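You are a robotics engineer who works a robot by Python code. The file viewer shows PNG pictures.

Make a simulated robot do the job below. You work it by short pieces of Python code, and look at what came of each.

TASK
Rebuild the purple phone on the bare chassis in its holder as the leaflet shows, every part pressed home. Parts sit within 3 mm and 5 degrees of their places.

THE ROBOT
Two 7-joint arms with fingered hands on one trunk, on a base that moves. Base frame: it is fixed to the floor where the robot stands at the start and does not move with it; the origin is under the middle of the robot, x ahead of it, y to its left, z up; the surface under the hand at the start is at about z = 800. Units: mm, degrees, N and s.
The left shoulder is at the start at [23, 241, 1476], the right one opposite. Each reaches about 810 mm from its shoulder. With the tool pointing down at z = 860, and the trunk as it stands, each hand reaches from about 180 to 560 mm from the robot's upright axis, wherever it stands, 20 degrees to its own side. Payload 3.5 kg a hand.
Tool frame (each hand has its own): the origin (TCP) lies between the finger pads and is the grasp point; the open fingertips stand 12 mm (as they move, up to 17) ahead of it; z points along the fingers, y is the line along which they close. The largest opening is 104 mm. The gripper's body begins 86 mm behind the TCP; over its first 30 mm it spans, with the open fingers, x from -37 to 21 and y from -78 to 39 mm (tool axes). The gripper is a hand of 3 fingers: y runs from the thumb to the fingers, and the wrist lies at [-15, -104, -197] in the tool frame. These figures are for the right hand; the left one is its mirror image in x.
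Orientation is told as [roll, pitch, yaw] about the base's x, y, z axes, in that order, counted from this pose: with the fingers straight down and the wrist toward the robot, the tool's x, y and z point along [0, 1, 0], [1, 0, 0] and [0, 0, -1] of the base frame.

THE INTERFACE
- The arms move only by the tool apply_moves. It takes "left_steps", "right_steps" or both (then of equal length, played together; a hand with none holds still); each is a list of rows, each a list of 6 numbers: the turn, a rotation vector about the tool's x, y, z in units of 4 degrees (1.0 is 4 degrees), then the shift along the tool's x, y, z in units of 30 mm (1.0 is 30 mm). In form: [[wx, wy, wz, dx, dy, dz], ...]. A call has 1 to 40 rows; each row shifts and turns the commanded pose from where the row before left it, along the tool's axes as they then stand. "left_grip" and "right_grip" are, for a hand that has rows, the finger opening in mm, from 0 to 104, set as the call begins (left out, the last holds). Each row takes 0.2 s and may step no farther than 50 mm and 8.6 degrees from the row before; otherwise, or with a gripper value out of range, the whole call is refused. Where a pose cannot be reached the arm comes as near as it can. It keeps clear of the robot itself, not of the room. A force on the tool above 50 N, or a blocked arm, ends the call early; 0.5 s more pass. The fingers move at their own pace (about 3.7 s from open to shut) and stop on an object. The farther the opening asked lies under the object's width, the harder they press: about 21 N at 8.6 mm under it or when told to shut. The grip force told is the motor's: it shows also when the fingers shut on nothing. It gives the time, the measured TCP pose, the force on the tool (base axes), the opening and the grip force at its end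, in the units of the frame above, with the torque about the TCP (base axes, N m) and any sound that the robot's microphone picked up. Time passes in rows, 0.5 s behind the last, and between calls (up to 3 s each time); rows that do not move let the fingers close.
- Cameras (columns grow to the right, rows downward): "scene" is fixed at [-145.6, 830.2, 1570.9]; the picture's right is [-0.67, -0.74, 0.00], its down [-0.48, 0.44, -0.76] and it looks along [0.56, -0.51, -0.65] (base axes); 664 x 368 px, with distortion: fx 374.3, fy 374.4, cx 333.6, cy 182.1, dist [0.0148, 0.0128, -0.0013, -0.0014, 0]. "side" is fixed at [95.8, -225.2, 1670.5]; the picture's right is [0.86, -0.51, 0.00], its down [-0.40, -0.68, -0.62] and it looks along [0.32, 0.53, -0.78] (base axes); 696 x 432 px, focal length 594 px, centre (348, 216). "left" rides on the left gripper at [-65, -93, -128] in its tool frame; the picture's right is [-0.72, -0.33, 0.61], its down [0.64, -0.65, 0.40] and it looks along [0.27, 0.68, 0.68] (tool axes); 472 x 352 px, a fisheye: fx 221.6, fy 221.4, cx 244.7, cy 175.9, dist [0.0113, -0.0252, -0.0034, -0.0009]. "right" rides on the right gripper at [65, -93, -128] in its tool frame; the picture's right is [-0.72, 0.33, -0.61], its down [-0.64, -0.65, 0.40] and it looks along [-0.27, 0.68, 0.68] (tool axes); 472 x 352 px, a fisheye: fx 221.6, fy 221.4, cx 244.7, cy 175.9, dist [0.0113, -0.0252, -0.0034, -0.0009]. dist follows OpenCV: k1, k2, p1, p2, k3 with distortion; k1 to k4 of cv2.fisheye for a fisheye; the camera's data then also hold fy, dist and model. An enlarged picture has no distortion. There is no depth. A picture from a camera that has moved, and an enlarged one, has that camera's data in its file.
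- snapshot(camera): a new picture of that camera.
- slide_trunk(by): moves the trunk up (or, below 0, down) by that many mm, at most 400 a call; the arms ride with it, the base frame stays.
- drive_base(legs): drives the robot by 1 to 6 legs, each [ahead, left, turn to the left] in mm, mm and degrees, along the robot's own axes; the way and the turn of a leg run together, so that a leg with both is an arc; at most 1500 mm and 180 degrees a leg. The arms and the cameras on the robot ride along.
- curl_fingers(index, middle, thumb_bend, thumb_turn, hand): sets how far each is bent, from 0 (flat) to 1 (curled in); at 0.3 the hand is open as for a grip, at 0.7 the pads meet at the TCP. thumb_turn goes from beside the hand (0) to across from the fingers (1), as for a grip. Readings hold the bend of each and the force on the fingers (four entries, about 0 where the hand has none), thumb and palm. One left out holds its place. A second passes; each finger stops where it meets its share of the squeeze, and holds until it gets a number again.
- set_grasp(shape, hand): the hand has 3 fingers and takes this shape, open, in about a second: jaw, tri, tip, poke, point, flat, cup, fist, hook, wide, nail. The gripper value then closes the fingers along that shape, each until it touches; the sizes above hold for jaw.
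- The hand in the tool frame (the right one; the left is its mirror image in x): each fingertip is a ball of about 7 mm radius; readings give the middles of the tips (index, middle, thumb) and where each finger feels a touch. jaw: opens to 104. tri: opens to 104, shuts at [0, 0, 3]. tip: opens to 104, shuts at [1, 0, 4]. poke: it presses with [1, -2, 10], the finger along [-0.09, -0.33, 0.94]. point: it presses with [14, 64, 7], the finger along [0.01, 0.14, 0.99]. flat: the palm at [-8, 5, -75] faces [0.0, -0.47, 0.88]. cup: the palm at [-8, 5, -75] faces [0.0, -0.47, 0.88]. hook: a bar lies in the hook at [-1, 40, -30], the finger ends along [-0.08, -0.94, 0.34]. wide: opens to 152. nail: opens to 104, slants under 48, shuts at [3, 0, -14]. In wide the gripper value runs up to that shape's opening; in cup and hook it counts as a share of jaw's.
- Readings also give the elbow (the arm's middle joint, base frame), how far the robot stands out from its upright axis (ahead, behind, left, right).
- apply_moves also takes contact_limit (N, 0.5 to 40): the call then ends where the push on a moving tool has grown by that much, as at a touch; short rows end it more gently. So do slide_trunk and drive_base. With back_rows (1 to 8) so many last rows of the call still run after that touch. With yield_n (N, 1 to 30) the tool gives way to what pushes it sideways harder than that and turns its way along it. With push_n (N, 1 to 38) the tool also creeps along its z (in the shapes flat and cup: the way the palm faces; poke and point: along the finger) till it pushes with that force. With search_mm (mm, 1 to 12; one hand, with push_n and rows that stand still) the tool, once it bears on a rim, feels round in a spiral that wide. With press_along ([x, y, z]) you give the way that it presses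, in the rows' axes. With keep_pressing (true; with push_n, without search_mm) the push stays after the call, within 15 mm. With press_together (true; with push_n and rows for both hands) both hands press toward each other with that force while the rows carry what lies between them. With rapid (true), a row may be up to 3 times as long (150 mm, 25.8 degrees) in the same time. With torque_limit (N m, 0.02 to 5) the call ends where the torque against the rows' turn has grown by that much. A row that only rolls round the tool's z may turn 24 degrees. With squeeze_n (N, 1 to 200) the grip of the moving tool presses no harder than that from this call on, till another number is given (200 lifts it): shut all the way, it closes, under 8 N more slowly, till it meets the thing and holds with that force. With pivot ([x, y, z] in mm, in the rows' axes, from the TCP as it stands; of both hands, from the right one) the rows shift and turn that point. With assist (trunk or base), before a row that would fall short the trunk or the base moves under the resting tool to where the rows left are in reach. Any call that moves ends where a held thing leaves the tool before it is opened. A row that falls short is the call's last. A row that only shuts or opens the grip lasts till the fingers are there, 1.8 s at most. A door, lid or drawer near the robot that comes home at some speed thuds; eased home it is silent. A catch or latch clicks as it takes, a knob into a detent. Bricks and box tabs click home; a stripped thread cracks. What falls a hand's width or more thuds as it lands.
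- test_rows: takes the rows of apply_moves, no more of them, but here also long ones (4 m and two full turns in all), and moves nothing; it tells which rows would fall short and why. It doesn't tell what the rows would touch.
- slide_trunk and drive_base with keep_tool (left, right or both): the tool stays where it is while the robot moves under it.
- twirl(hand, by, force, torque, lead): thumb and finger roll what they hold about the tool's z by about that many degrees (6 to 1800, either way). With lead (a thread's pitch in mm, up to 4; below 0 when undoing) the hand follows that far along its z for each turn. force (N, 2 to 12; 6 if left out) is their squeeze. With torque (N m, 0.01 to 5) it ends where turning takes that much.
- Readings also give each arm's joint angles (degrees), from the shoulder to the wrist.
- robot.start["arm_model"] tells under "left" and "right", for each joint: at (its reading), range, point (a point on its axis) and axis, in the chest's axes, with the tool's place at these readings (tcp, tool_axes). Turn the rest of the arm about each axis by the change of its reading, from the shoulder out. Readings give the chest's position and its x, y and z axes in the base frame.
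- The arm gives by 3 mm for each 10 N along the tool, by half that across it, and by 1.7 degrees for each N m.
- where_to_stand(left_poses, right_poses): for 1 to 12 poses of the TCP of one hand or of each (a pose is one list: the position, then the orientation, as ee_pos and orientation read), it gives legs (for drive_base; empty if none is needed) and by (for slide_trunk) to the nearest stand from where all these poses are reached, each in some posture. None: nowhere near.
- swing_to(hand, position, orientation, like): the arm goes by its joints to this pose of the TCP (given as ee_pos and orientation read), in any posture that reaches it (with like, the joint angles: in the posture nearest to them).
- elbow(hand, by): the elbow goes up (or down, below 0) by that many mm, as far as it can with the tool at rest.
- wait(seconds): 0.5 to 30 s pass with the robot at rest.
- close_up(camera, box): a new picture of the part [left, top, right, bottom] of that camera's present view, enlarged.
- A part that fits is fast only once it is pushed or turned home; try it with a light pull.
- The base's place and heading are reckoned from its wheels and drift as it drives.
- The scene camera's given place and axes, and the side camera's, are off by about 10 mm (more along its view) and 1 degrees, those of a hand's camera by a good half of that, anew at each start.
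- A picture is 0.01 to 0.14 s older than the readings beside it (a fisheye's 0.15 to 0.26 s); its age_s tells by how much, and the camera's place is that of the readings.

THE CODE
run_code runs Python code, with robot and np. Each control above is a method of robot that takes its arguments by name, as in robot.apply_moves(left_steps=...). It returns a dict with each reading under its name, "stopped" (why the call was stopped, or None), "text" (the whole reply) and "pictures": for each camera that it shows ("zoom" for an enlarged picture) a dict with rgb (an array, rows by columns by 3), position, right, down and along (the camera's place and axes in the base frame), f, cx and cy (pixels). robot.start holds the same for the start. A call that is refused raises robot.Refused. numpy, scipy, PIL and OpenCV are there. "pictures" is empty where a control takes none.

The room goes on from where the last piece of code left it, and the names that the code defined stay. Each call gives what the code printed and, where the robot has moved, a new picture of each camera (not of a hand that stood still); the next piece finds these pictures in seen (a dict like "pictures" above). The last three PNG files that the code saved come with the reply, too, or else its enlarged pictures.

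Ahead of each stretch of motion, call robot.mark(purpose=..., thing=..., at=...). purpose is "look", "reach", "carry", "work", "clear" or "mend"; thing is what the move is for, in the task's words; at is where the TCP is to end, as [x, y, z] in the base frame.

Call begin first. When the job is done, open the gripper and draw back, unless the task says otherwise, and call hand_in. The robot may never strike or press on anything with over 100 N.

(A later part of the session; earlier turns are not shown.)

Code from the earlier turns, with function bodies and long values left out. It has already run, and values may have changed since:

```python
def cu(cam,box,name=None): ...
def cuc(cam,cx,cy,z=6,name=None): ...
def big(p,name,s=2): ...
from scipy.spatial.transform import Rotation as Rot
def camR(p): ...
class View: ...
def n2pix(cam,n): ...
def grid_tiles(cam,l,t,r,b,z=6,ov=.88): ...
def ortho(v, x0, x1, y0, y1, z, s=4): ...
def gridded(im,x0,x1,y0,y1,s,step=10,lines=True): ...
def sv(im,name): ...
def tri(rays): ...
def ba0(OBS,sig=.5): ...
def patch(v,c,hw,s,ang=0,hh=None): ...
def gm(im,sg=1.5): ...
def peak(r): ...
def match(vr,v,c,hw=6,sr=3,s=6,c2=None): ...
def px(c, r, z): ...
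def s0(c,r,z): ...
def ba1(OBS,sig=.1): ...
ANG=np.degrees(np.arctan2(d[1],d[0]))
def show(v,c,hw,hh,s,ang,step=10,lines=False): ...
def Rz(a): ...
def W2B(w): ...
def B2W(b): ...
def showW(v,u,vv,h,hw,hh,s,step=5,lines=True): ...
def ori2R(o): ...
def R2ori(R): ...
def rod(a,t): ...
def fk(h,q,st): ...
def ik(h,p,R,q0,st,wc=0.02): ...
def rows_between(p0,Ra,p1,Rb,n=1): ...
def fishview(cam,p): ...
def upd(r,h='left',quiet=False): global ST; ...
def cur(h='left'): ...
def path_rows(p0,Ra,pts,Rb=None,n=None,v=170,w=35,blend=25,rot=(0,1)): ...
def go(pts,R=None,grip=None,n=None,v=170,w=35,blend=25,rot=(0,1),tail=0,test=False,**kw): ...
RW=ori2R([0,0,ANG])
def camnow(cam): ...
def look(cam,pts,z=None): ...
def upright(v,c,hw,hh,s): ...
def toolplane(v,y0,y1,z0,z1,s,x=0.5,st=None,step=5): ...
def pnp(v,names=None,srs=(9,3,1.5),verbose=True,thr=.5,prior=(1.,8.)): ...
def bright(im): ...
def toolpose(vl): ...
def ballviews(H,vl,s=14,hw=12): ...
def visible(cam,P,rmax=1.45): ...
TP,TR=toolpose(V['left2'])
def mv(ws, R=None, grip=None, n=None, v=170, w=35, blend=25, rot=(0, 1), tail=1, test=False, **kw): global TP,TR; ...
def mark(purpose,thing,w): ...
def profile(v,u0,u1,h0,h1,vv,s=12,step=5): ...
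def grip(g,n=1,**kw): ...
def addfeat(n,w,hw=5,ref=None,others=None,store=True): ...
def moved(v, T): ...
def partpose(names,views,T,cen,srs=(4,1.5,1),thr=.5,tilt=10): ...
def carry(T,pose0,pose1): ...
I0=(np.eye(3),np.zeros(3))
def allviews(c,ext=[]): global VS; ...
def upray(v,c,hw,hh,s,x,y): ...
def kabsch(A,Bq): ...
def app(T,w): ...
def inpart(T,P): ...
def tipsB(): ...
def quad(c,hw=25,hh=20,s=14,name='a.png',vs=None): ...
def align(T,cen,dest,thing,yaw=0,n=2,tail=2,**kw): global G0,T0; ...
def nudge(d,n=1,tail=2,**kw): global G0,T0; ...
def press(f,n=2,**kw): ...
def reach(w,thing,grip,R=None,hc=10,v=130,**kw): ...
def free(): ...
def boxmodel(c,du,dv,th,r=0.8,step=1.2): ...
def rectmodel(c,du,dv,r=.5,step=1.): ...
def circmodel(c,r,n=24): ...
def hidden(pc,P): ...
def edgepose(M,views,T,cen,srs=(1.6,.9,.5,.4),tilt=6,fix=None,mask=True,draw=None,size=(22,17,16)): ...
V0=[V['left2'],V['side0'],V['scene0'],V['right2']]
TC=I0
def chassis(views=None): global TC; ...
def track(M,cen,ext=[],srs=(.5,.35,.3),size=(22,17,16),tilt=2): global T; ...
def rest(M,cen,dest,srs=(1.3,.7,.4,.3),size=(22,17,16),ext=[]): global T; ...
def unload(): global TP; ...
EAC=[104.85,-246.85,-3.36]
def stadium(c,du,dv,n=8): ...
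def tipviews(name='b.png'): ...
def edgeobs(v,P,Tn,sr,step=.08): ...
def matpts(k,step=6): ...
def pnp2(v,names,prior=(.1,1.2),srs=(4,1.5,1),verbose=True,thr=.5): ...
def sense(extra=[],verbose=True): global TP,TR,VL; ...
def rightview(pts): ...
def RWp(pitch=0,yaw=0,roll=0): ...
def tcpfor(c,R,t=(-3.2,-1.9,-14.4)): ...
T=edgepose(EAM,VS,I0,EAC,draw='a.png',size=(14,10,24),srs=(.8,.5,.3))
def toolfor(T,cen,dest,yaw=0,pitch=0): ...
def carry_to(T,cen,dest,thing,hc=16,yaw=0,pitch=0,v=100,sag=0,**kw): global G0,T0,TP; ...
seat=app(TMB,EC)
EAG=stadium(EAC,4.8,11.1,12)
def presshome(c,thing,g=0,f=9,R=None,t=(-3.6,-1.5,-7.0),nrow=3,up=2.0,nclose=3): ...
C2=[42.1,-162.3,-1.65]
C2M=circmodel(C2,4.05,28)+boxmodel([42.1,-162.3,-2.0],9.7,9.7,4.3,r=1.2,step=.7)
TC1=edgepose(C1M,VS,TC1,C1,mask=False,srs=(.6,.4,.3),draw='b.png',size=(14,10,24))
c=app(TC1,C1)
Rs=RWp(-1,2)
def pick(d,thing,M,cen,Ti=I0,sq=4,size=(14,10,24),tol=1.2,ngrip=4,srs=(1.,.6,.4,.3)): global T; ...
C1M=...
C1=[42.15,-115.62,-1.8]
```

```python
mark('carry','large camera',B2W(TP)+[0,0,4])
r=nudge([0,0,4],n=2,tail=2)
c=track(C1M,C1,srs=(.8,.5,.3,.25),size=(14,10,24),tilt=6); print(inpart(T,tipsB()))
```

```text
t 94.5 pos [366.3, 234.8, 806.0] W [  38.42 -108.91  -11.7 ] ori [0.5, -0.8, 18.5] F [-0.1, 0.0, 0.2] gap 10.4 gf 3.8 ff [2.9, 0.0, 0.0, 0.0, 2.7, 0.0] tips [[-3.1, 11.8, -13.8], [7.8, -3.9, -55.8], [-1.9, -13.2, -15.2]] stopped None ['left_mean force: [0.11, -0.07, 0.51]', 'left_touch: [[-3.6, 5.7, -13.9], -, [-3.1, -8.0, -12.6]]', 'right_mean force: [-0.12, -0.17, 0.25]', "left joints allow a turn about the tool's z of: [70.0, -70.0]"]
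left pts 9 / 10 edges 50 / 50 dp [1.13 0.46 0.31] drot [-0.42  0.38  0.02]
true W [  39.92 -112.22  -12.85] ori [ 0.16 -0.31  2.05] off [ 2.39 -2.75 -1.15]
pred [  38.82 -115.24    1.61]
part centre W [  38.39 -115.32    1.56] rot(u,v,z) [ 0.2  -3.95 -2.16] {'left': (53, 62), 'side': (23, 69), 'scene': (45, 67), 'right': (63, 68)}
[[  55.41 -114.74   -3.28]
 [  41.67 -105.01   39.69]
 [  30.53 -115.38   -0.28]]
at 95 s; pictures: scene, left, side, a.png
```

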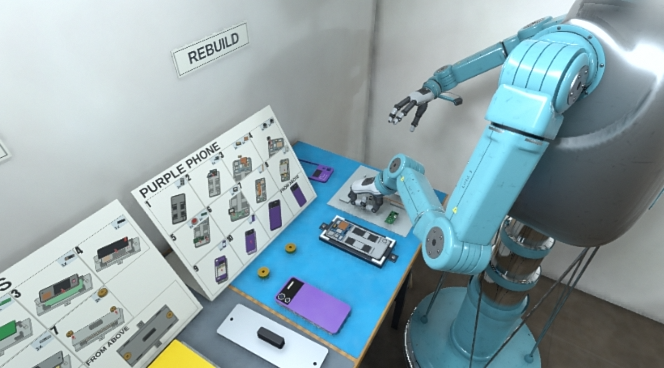

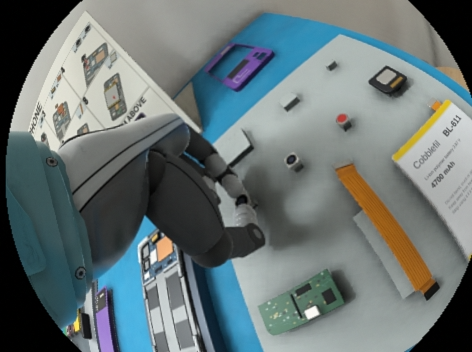

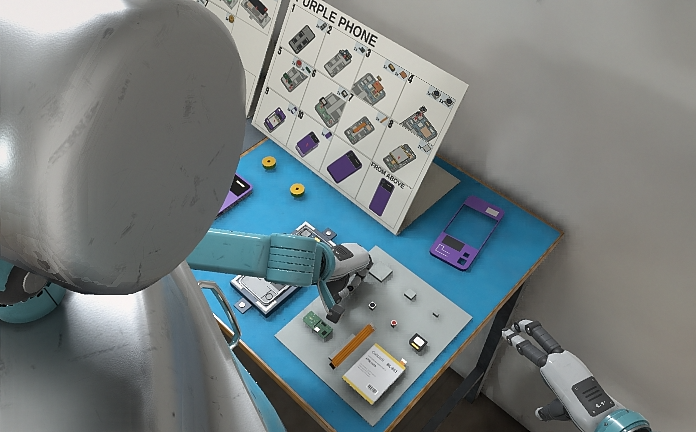

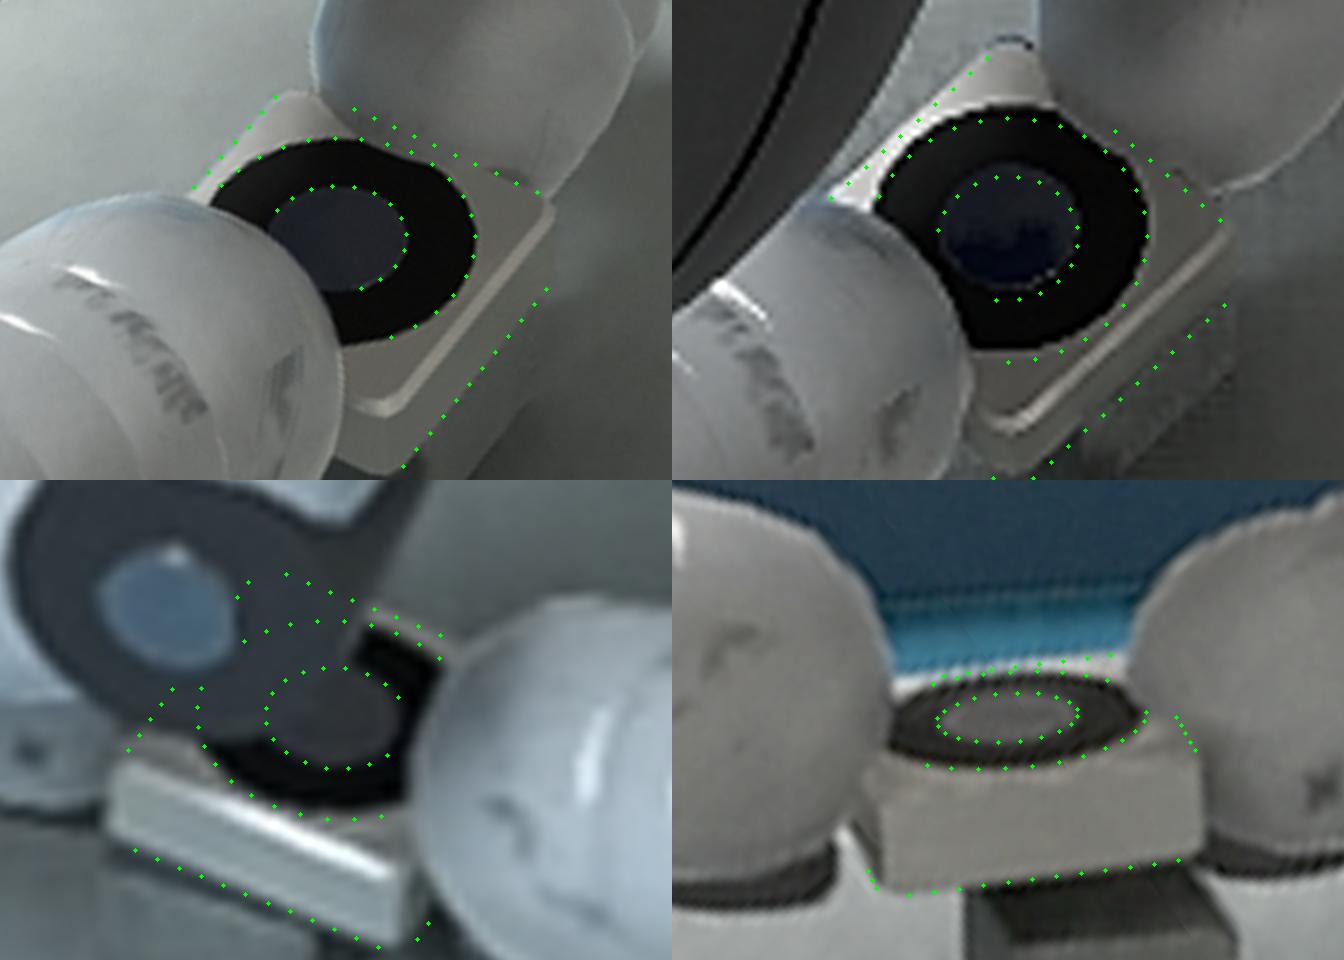

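```python
seat=app(TC,[68.2,22.6,0])
r=carry_to(T,C1,[seat[0]-1,seat[1],12.5],'large camera',hc=19,pitch=-2)
c=track(C1M,C1,ext=[[0,0,0],[-45,-15,0]],srs=(.8,.5,.3,.25),size=(14,10,24),tilt=6)
chassis(); seat=app(TC,[68.2,22.6,0]); print(seat,c-seat,inpart(T,tipsB()))
sv(profile(VS[3],25,115,-8,27,seat[1],16),'b.png')
```

```text
t 97.4 pos [353.9, 376.4, 817.9] W [67.04 30.32  0.2 ] ori [-0.1, 1.0, 20.8] F [0.7, 0.6, -0.7] gap 9.7 gf 4.2 ff [2.5, 0.1, 0.1, 0.0, 2.8, 0.0] tips [[-3.4, 10.9, -14.4], [7.8, -3.9, -55.8], [-3.0, -12.9, -15.1]] stopped None ['left_mean force: [0.27, 0.28, 0.09]', 'left_touch: [[-3.2, 4.9, -11.6], -, [-3.6, -7.5, -7.7]]', 'right_mean force: [-0.21, 0.33, 0.46]', "left joints allow a turn about the tool's z of: [40.0, -200.0]"]
left pts 12 / 12 edges 24 / 30 dp [ 0.06 -0.53 -0.09] drot [-0.07 -0.09 -0.04]
true W [68.36 26.62  0.05] ori [-0.09  1.    4.35] off [ 2.32 -3.17 -0.14]
pred [67.29 23.55 14.51]
part centre W [67.35 23.29 13.92] rot(u,v,z) [ 1.2  -2.77  5.18] {'left': (37, 55), 'side': (20, 58), 'scene': (29, 57), 'right': (49, 61)}
part centre W [ 0.29 -0.43 -0.16] rot(u,v,z) [ 0. -0. -0.] {'side': [16, 16], 'scene': [16, 16], 'left': [13, 13], 'right': [12, 12]}
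[68.49 22.17 -0.16] [-1.14  1.13 14.08] [[  54.56 -115.95   -2.05]
 [  42.68 -103.6    39.96]
 [  30.87 -115.15    0.2 ]]
at 97 s; pictures: scene, left, side, a.png, b.png
```

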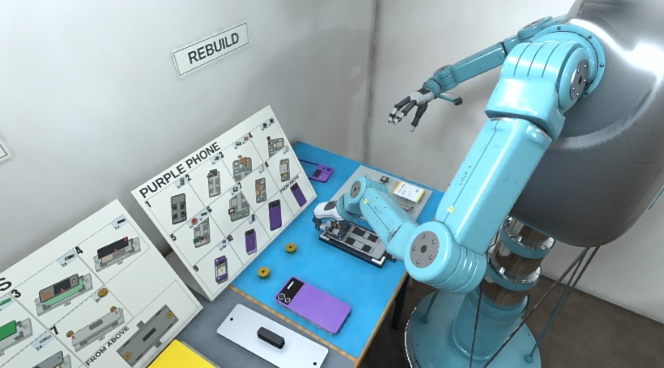

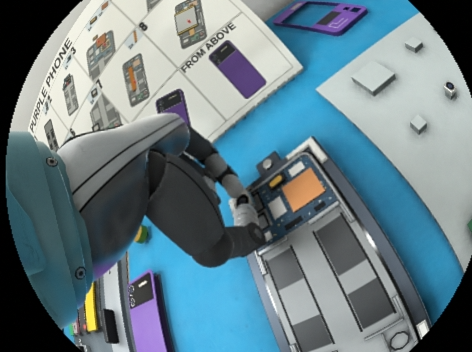

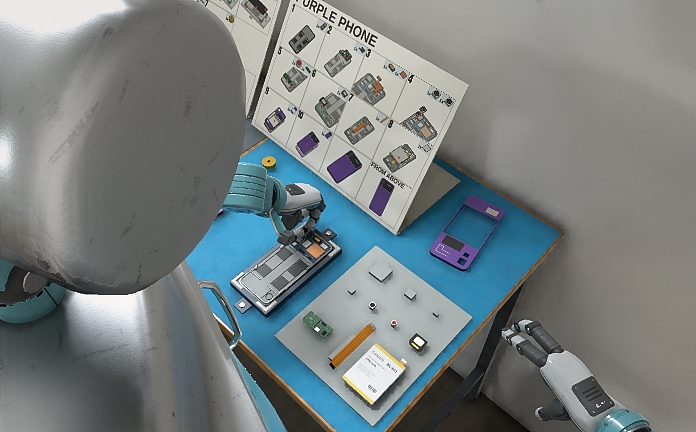

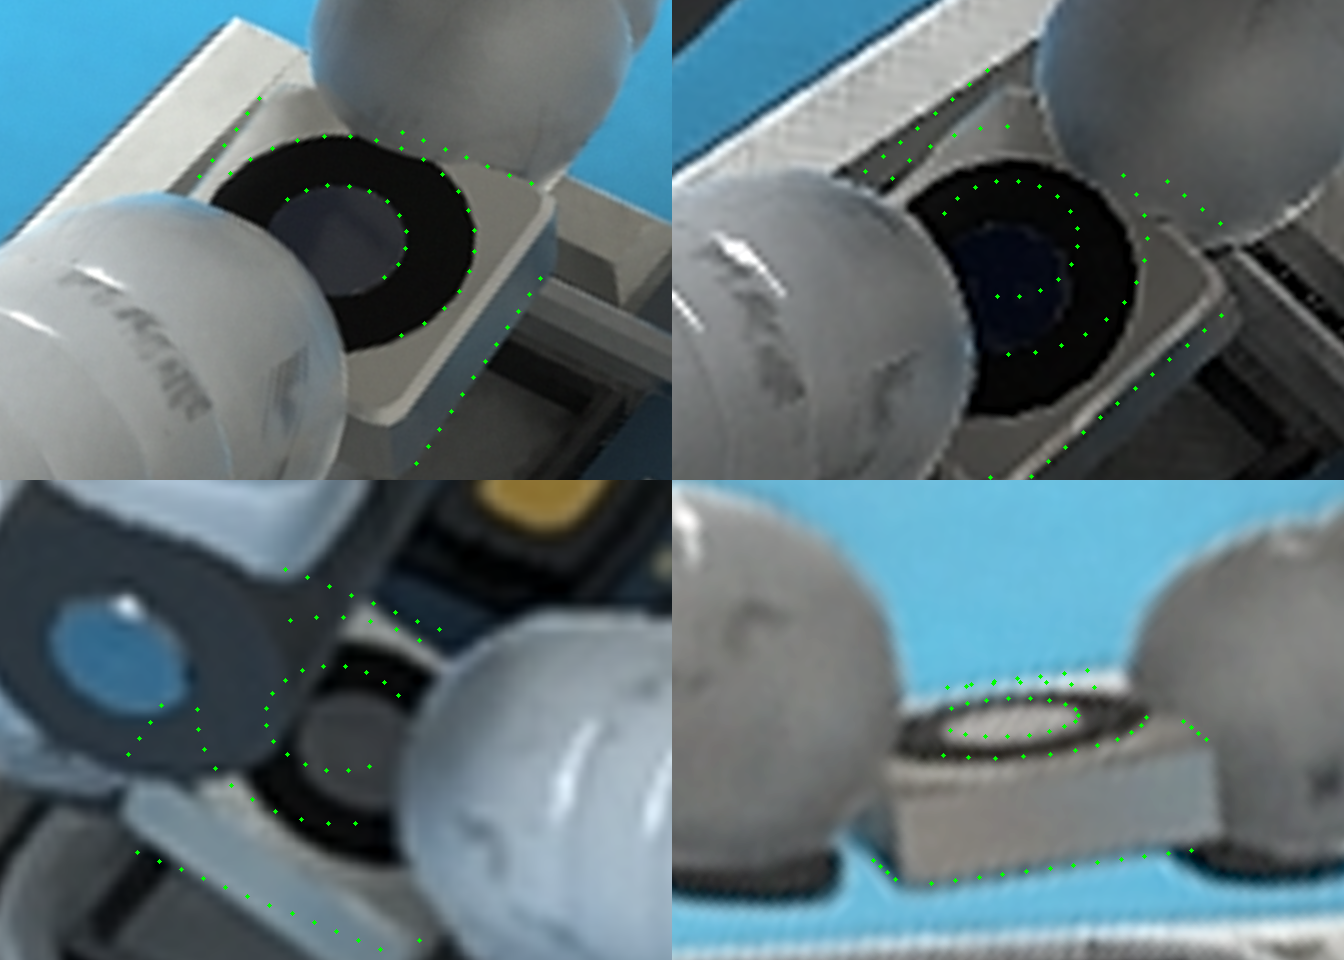

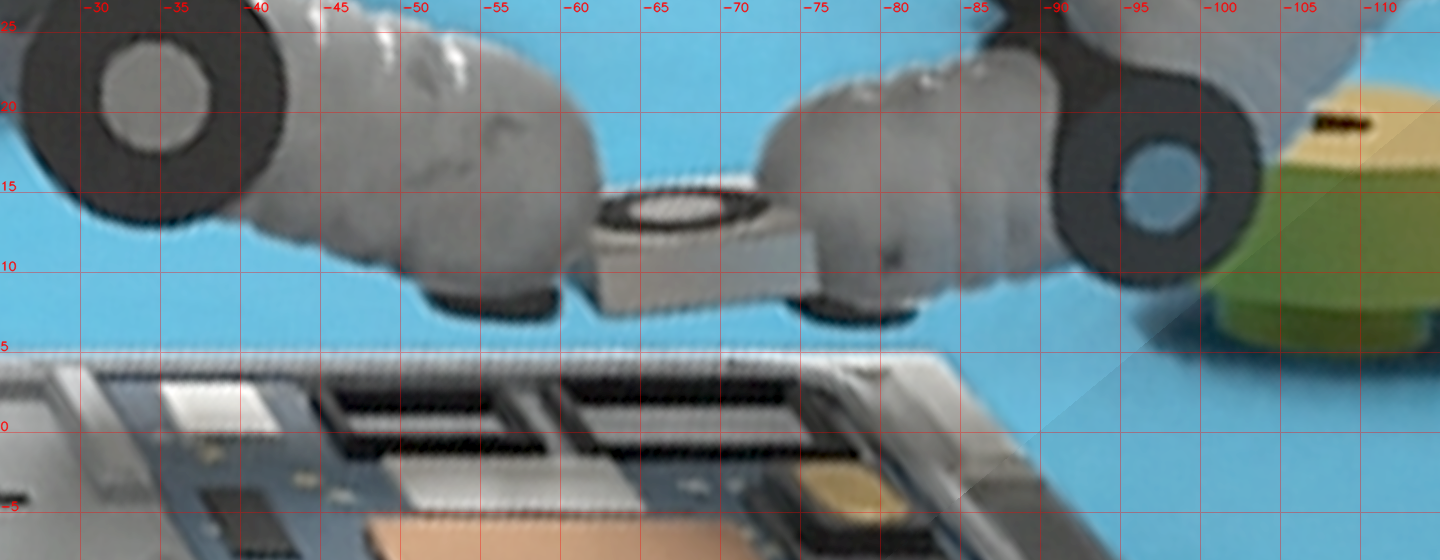

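```python
r=upd(robot.wait(seconds=.5))
c=track(C1M,C1,srs=(1.,.6,.4,.3,.25),size=(14,10,24),tilt=6); print(c-seat,inpart(T,tipsB()))
```

```text
t 97.9 pos [354.0, 376.3, 818.0] W [67.11 30.2   0.3 ] ori [-0.1, 1.0, 20.8] F [-0.1, -0.1, -0.2] gap 9.7 gf 3.8 ff [2.6, 0.0, 0.1, 0.0, 3.2, 0.0] tips [[-3.4, 10.9, -14.4], [7.8, -3.9, -55.8], [-3.0, -12.9, -15.1]] stopped None ['left_mean force: [-0.14, -0.1, -0.12]', 'left_touch: [[-2.8, 5.2, -12.0], -, [-2.2, -7.3, -8.2]]', 'right_mean force: [-0.06, -0.02, 0.21]']
left pts 12 / 12 edges 23 / 30 dp [ 0.18 -0.63 -0.88] drot [-0.06 -0.11 -0.04]
true W [68.56 26.31 -0.56] ori [-0.07  0.97  4.35] off [ 2.5  -3.31 -0.86]
pred [67.48 23.24 13.89]
part centre W [66.36 23.23 13.26] rot(u,v,z) [  2.68 -12.78   2.5 ] {'left': (23, 57), 'side': (26, 59), 'scene': (41, 61), 'right': (22, 60)}
[-2.13  1.06 13.43] [[  55.48 -115.78   -4.42]
 [  50.6  -102.95   38.82]
 [  32.53 -115.85    1.93]]
at 98 s; pictures: scene, side, a.png
```

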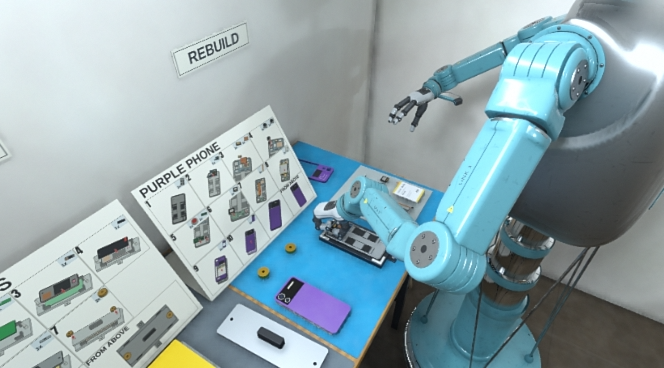

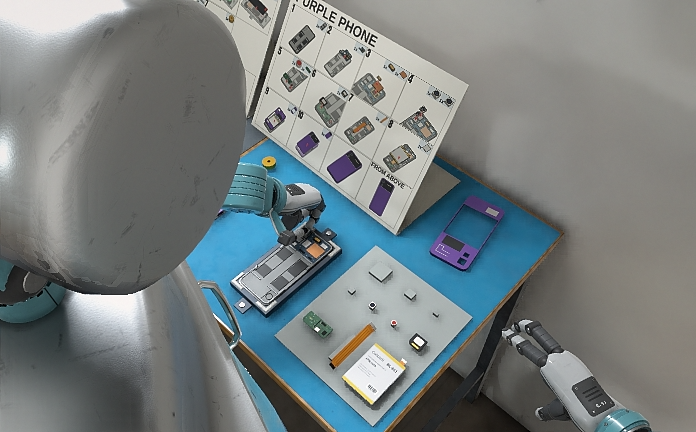

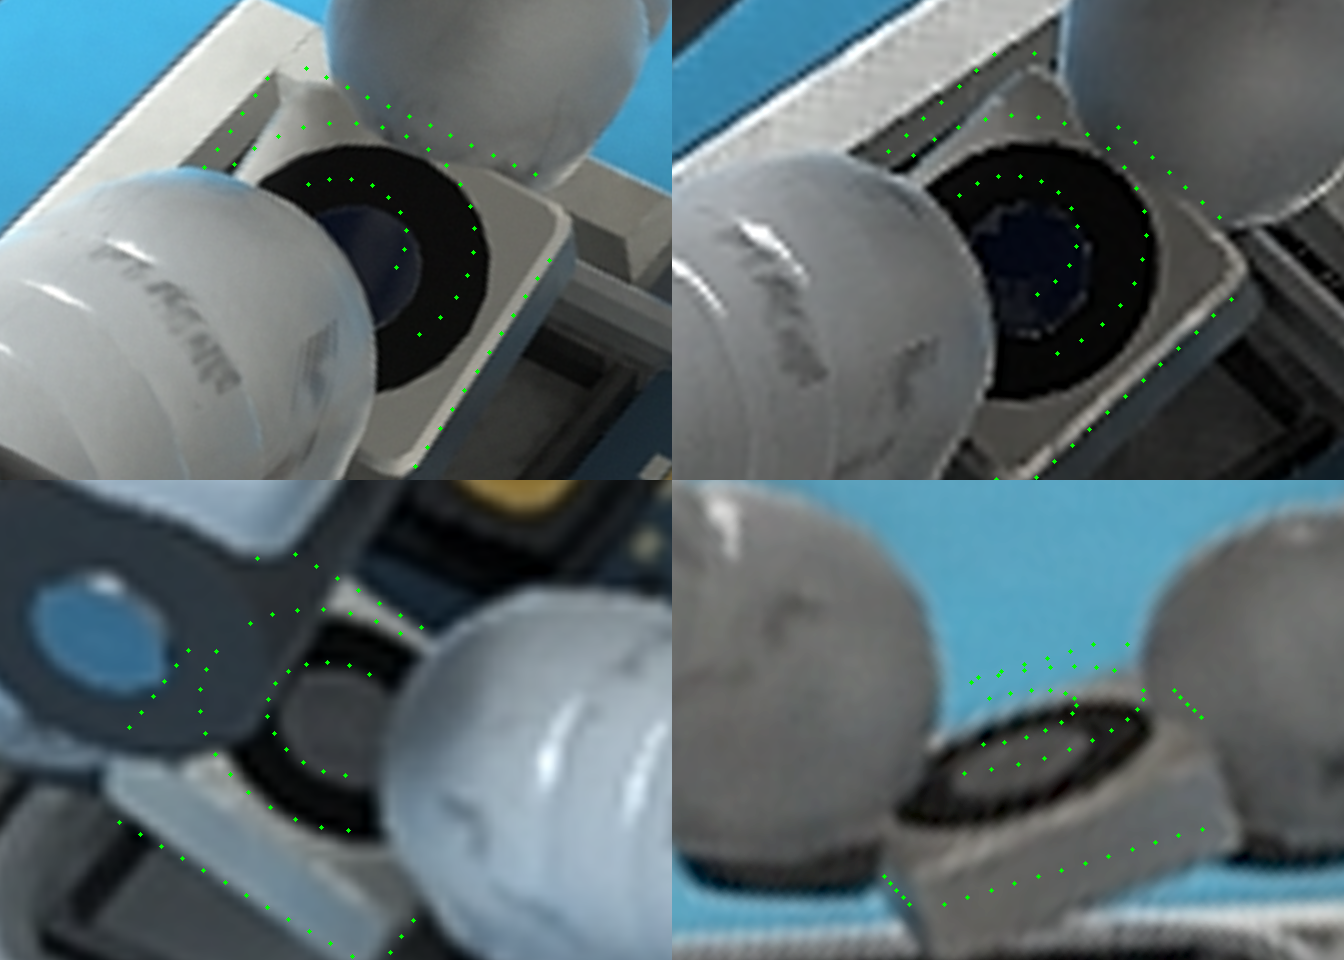

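```python
def posed(cen,dest,pitch=0,yaw=0,roll=0):
    R=Rz(ANG+yaw)@Rot.from_euler('xy',[roll,pitch],degrees=True).as_matrix()@Rz(-ANG); return R,W2B(dest)-R@W2B(cen)
T=edgepose(C1M,VS,posed(C1,[66.7,22.6,11.6],-18),C1,srs=(.6,.4,.3,.25),draw='a.png',size=(14,10,24))
C1L=[42.15-6.85,-115.62,-6.35]; print(app(T,C1L),seat)
sv(profile(VS[3],25,115,-8,27,seat[1],16),'b.png')
```

```text
part centre W [66.62 22.51 11.64] rot(u,v,z) [  4.97 -18.67   0.55] {'left': (39, 52), 'side': (32, 55), 'scene': (45, 57), 'right': (62, 71)}
[61.58 22.86  5.15] [68.49 22.17 -0.16]
at 98 s; pictures: a.png, b.png
```

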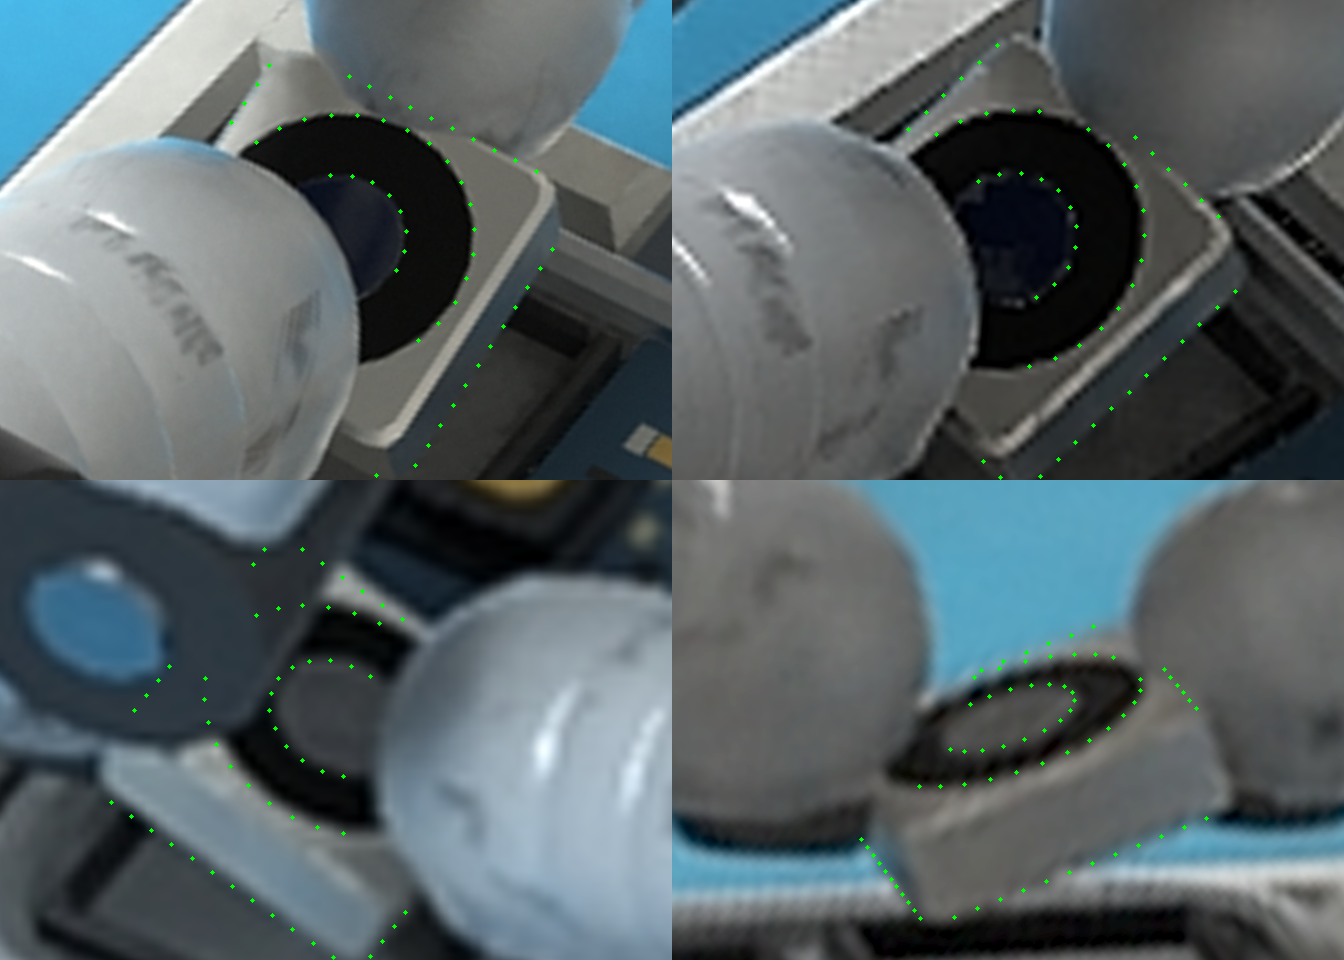

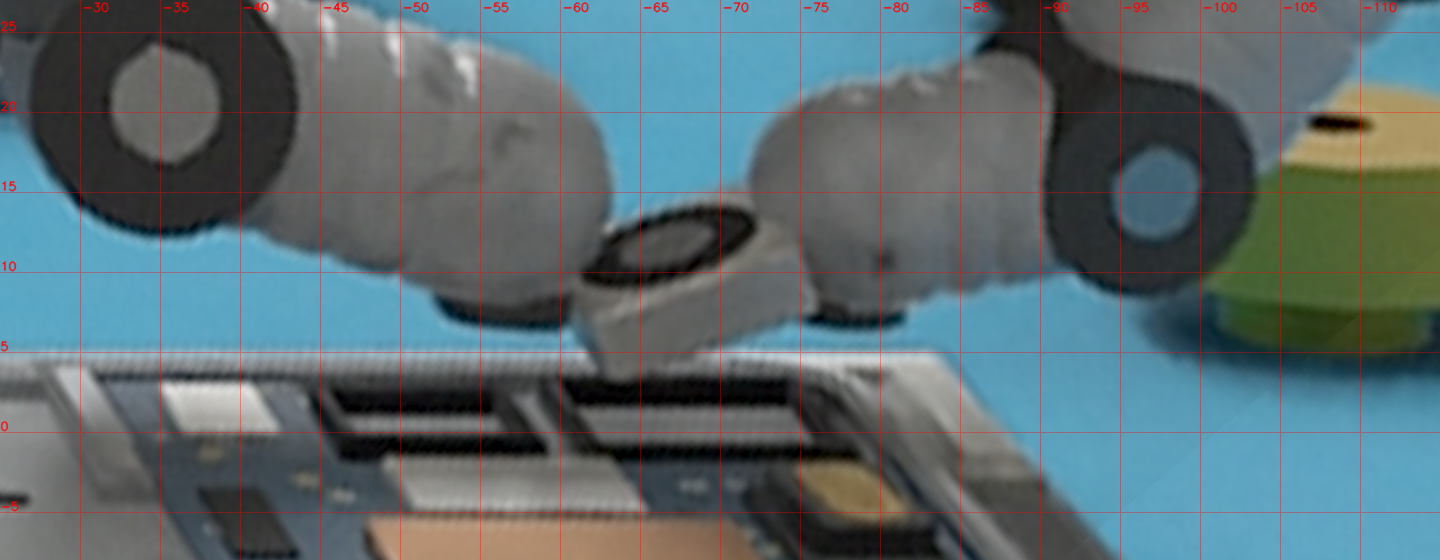

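```python
d=np.array([seat[0]-6.8,seat[1],0.6])-app(T,C1L)
mark('carry','large camera',B2W(TP)+d)
r=nudge(d,n=2)
c=track(C1M,C1,srs=(.8,.5,.3,.25),size=(14,10,24),tilt=6); print(app(T,C1L)-[seat[0]-6.85,seat[1],0])
sv(profile(VS[3],25,115,-8,27,seat[1],16),'b.png')
```

```text
t 98.8 pos [353.5, 375.3, 813.2] W [66.35 29.38 -4.5 ] ori [-0.1, 1.0, 20.8] F [-0.5, -0.9, -0.4] gap 9.7 gf 4.5 ff [2.6, 0.1, 0.1, 0.0, 3.2, 0.1] tips [[-3.4, 10.9, -14.4], [7.8, -3.9, -55.8], [-3.0, -12.9, -15.1]] stopped None ['left_mean force: [-0.21, -0.05, 0.42]', 'left_touch: [[-2.6, 5.6, -12.4], -, [-2.1, -8.1, -7.9]]', 'right_mean force: [-0.3, -0.44, -0.27]', "left joints allow a turn about the tool's z of: [40.0, -190.0]"]
left pts 11 / 11 edges 23 / 30 dp [-0.   -0.2   0.26] drot [-0.03 -0.01  0.04]
true W [68.43 26.1  -5.21] ori [-0.07  0.96  4.36] off [ 2.94 -2.55 -0.71]
pred [66.49 22.3   6.99]
part centre W [66.38 22.26  7.07] rot(u,v,z) [  4.53 -18.68   0.47] {'left': (48, 53), 'side': (33, 56), 'scene': (47, 57), 'right': (56, 70)}
[-0.3   0.42  0.58]
at 99 s; pictures: scene, left, side, a.png, b.png
```

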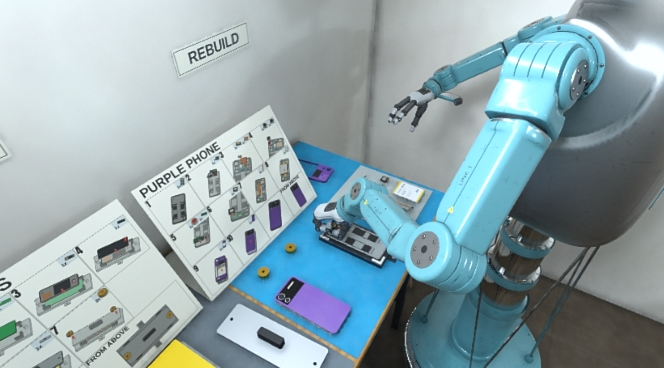

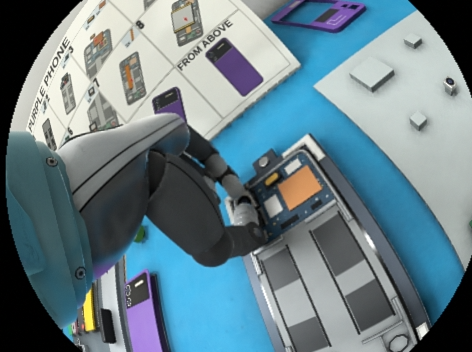

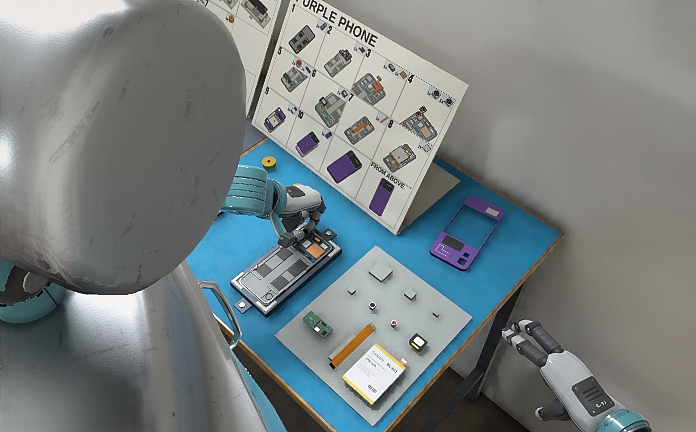

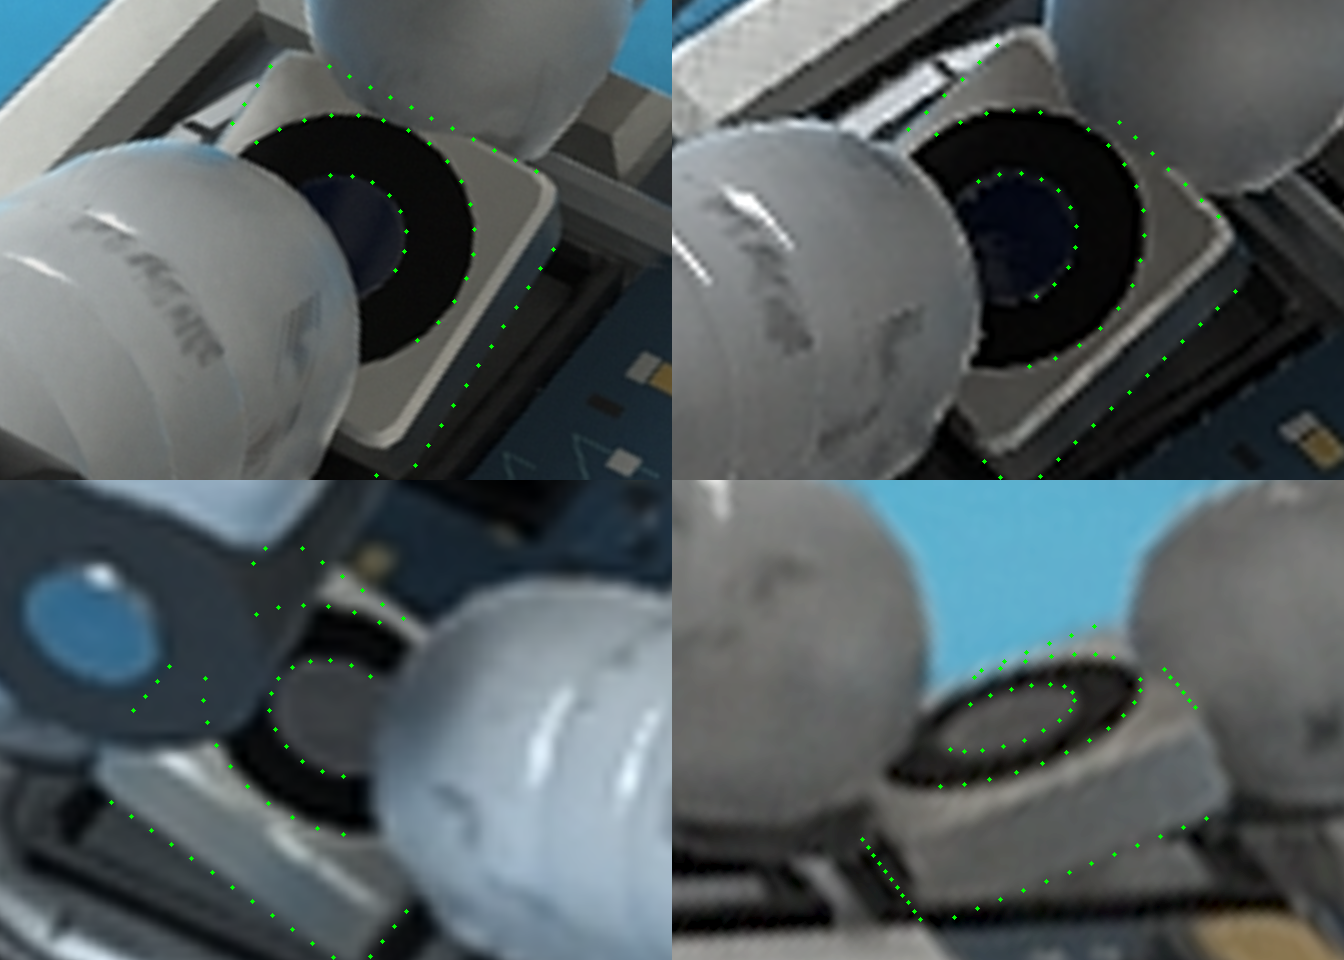

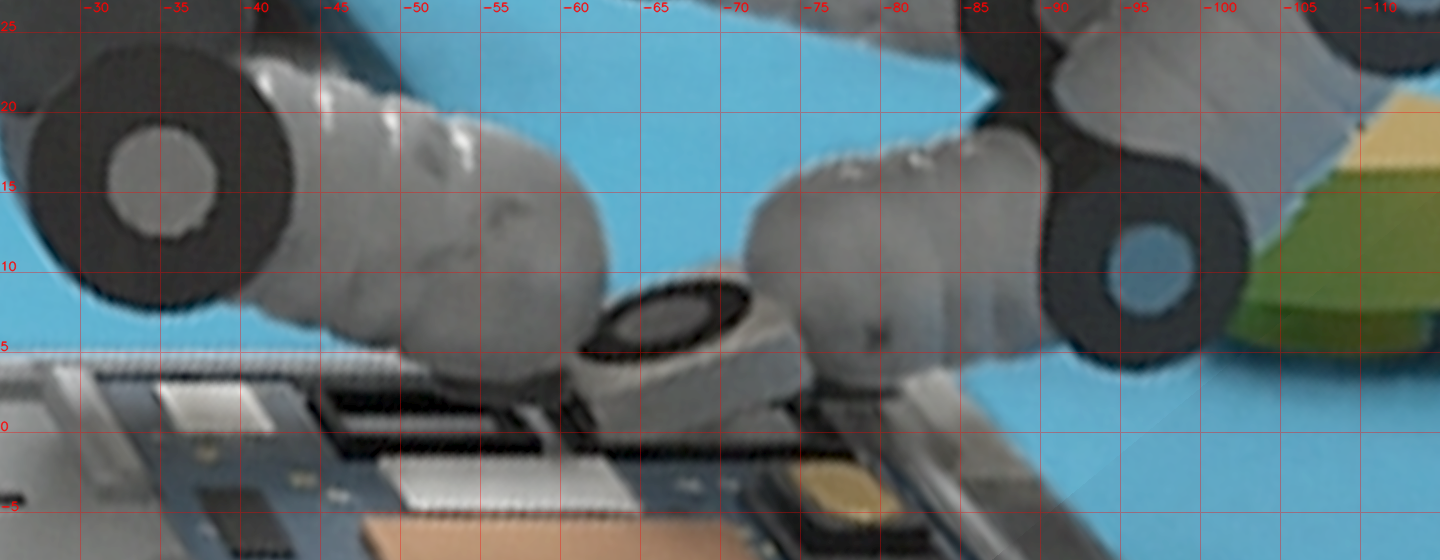

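```python
def rotof(T): return Rot.from_matrix(Rz(ANG).T@T[0]@Rz(ANG)).as_euler('xyz',degrees=True)
mark('clear','large camera',B2W(TP))
r=grip(17,3)
rest(C1M,C1,[seat[0],seat[1],5.4],size=(14,10,24),srs=(.9,.5,.3))
c=app(T,C1)
if np.abs(c-seat)[:2].max()<.8 and np.abs(rotof(T)).max()<4:
    r=presshome(c,'large camera')
    allviews(c); quad(c,14,10,24,'b.png')
```

```text
t 100.2 pos [353.5, 375.3, 813.2] W [66.35 29.38 -4.5 ] ori [-0.1, 1.0, 20.8] F [0.0, 0.4, 0.0] gap 16.9 gf 0.0 ff [0.0, 0.0, 0.0, 0.0, 0.0, 0.0] tips [[-2.4, 15.5, -13.4], [9.5, -3.3, -48.8], [-2.3, -15.6, -14.7]] stopped None ['left_mean force: [0.04, -0.15, 0.14]', 'right_mean force: [0.27, 0.08, 0.02]', "left joints allow a turn about the tool's z of: [40.0, -190.0]"]
left pts 11 / 11 edges 24 / 30 dp [ 0.01 -0.23  0.26] drot [-0.03 -0.02  0.04]
true W [68.46 26.17 -5.21] ori [-0.08  0.95  4.37] off [ 2.94 -2.47 -0.71]
part centre W [67.96 22.09  5.56] rot(u,v,z) [0.5  0.55 0.54] {'left': (70, 71), 'side': (55, 83), 'scene': (69, 84), 'right': (58, 99)}
from seat [-0.53 -0.08  0.16]
t 100.9 pos [355.2, 376.5, 818.3] W [68.32 30.05  0.6 ] ori [0.4, 0.1, 16.7] F [0.0, -0.9, -0.3] gap 16.6 gf 0.0 ff [0.1, 0.0, 0.0, 0.0, 0.1, 0.0] tips [[-2.4, 15.5, -13.4], [8.5, -3.8, -48.1], [-2.3, -15.6, -14.7]] stopped None ["left joints allow a turn about the tool's z of: [40.0, -200.0]"]
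t 102.2 pos [355.0, 376.5, 818.2] W [68.13 30.1   0.5 ] ori [0.4, 0.2, 16.1] F [-0.9, -0.1, 0.2] gap 0.0 gf 3.2 ff [0.2, 0.1, 0.1, 0.1, 0.1, 0.0] tips [[-3.5, 4.9, -13.6], [8.5, -3.8, -48.1], [-2.5, -7.2, -15.5]] stopped None ['left_mean force: [-0.06, -0.11, -0.21]', 'right_mean force: [0.0, 0.07, -0.2]', "left joints allow a turn about the tool's z of: [40.0, -200.0]"]
t 103.0 pos [354.8, 374.5, 813.1] W [67.36 28.24 -4.6 ] ori [0.3, -0.1, 16.1] F [-1.0, 1.0, 8.5] gap 0.0 gf 2.7 ff [0.1, 0.0, 0.0, 0.0, 0.0, 0.0] tips [[-4.0, 3.3, -15.7], [8.2, -3.1, -53.0], [-2.2, -8.3, -15.0]] stopped None ['left_mean force: [-0.53, 0.04, 3.47]', 'right_mean force: [-0.11, 0.19, 0.29]', "left joints allow a turn about the tool's z of: [40.0, -200.0]", 'heard: snap']
left pts 10 / 10 edges 24 / 32 dp [ 0.46 -0.66  0.78] drot [ 0.03  0.12 -0.02]
true W [69.87 25.28 -3.84] ori [ 0.29  0.12 -0.29] off [ 3.25 -2.12  0.77]
at 103 s; pictures: scene, left, side, a.png, b.png
```

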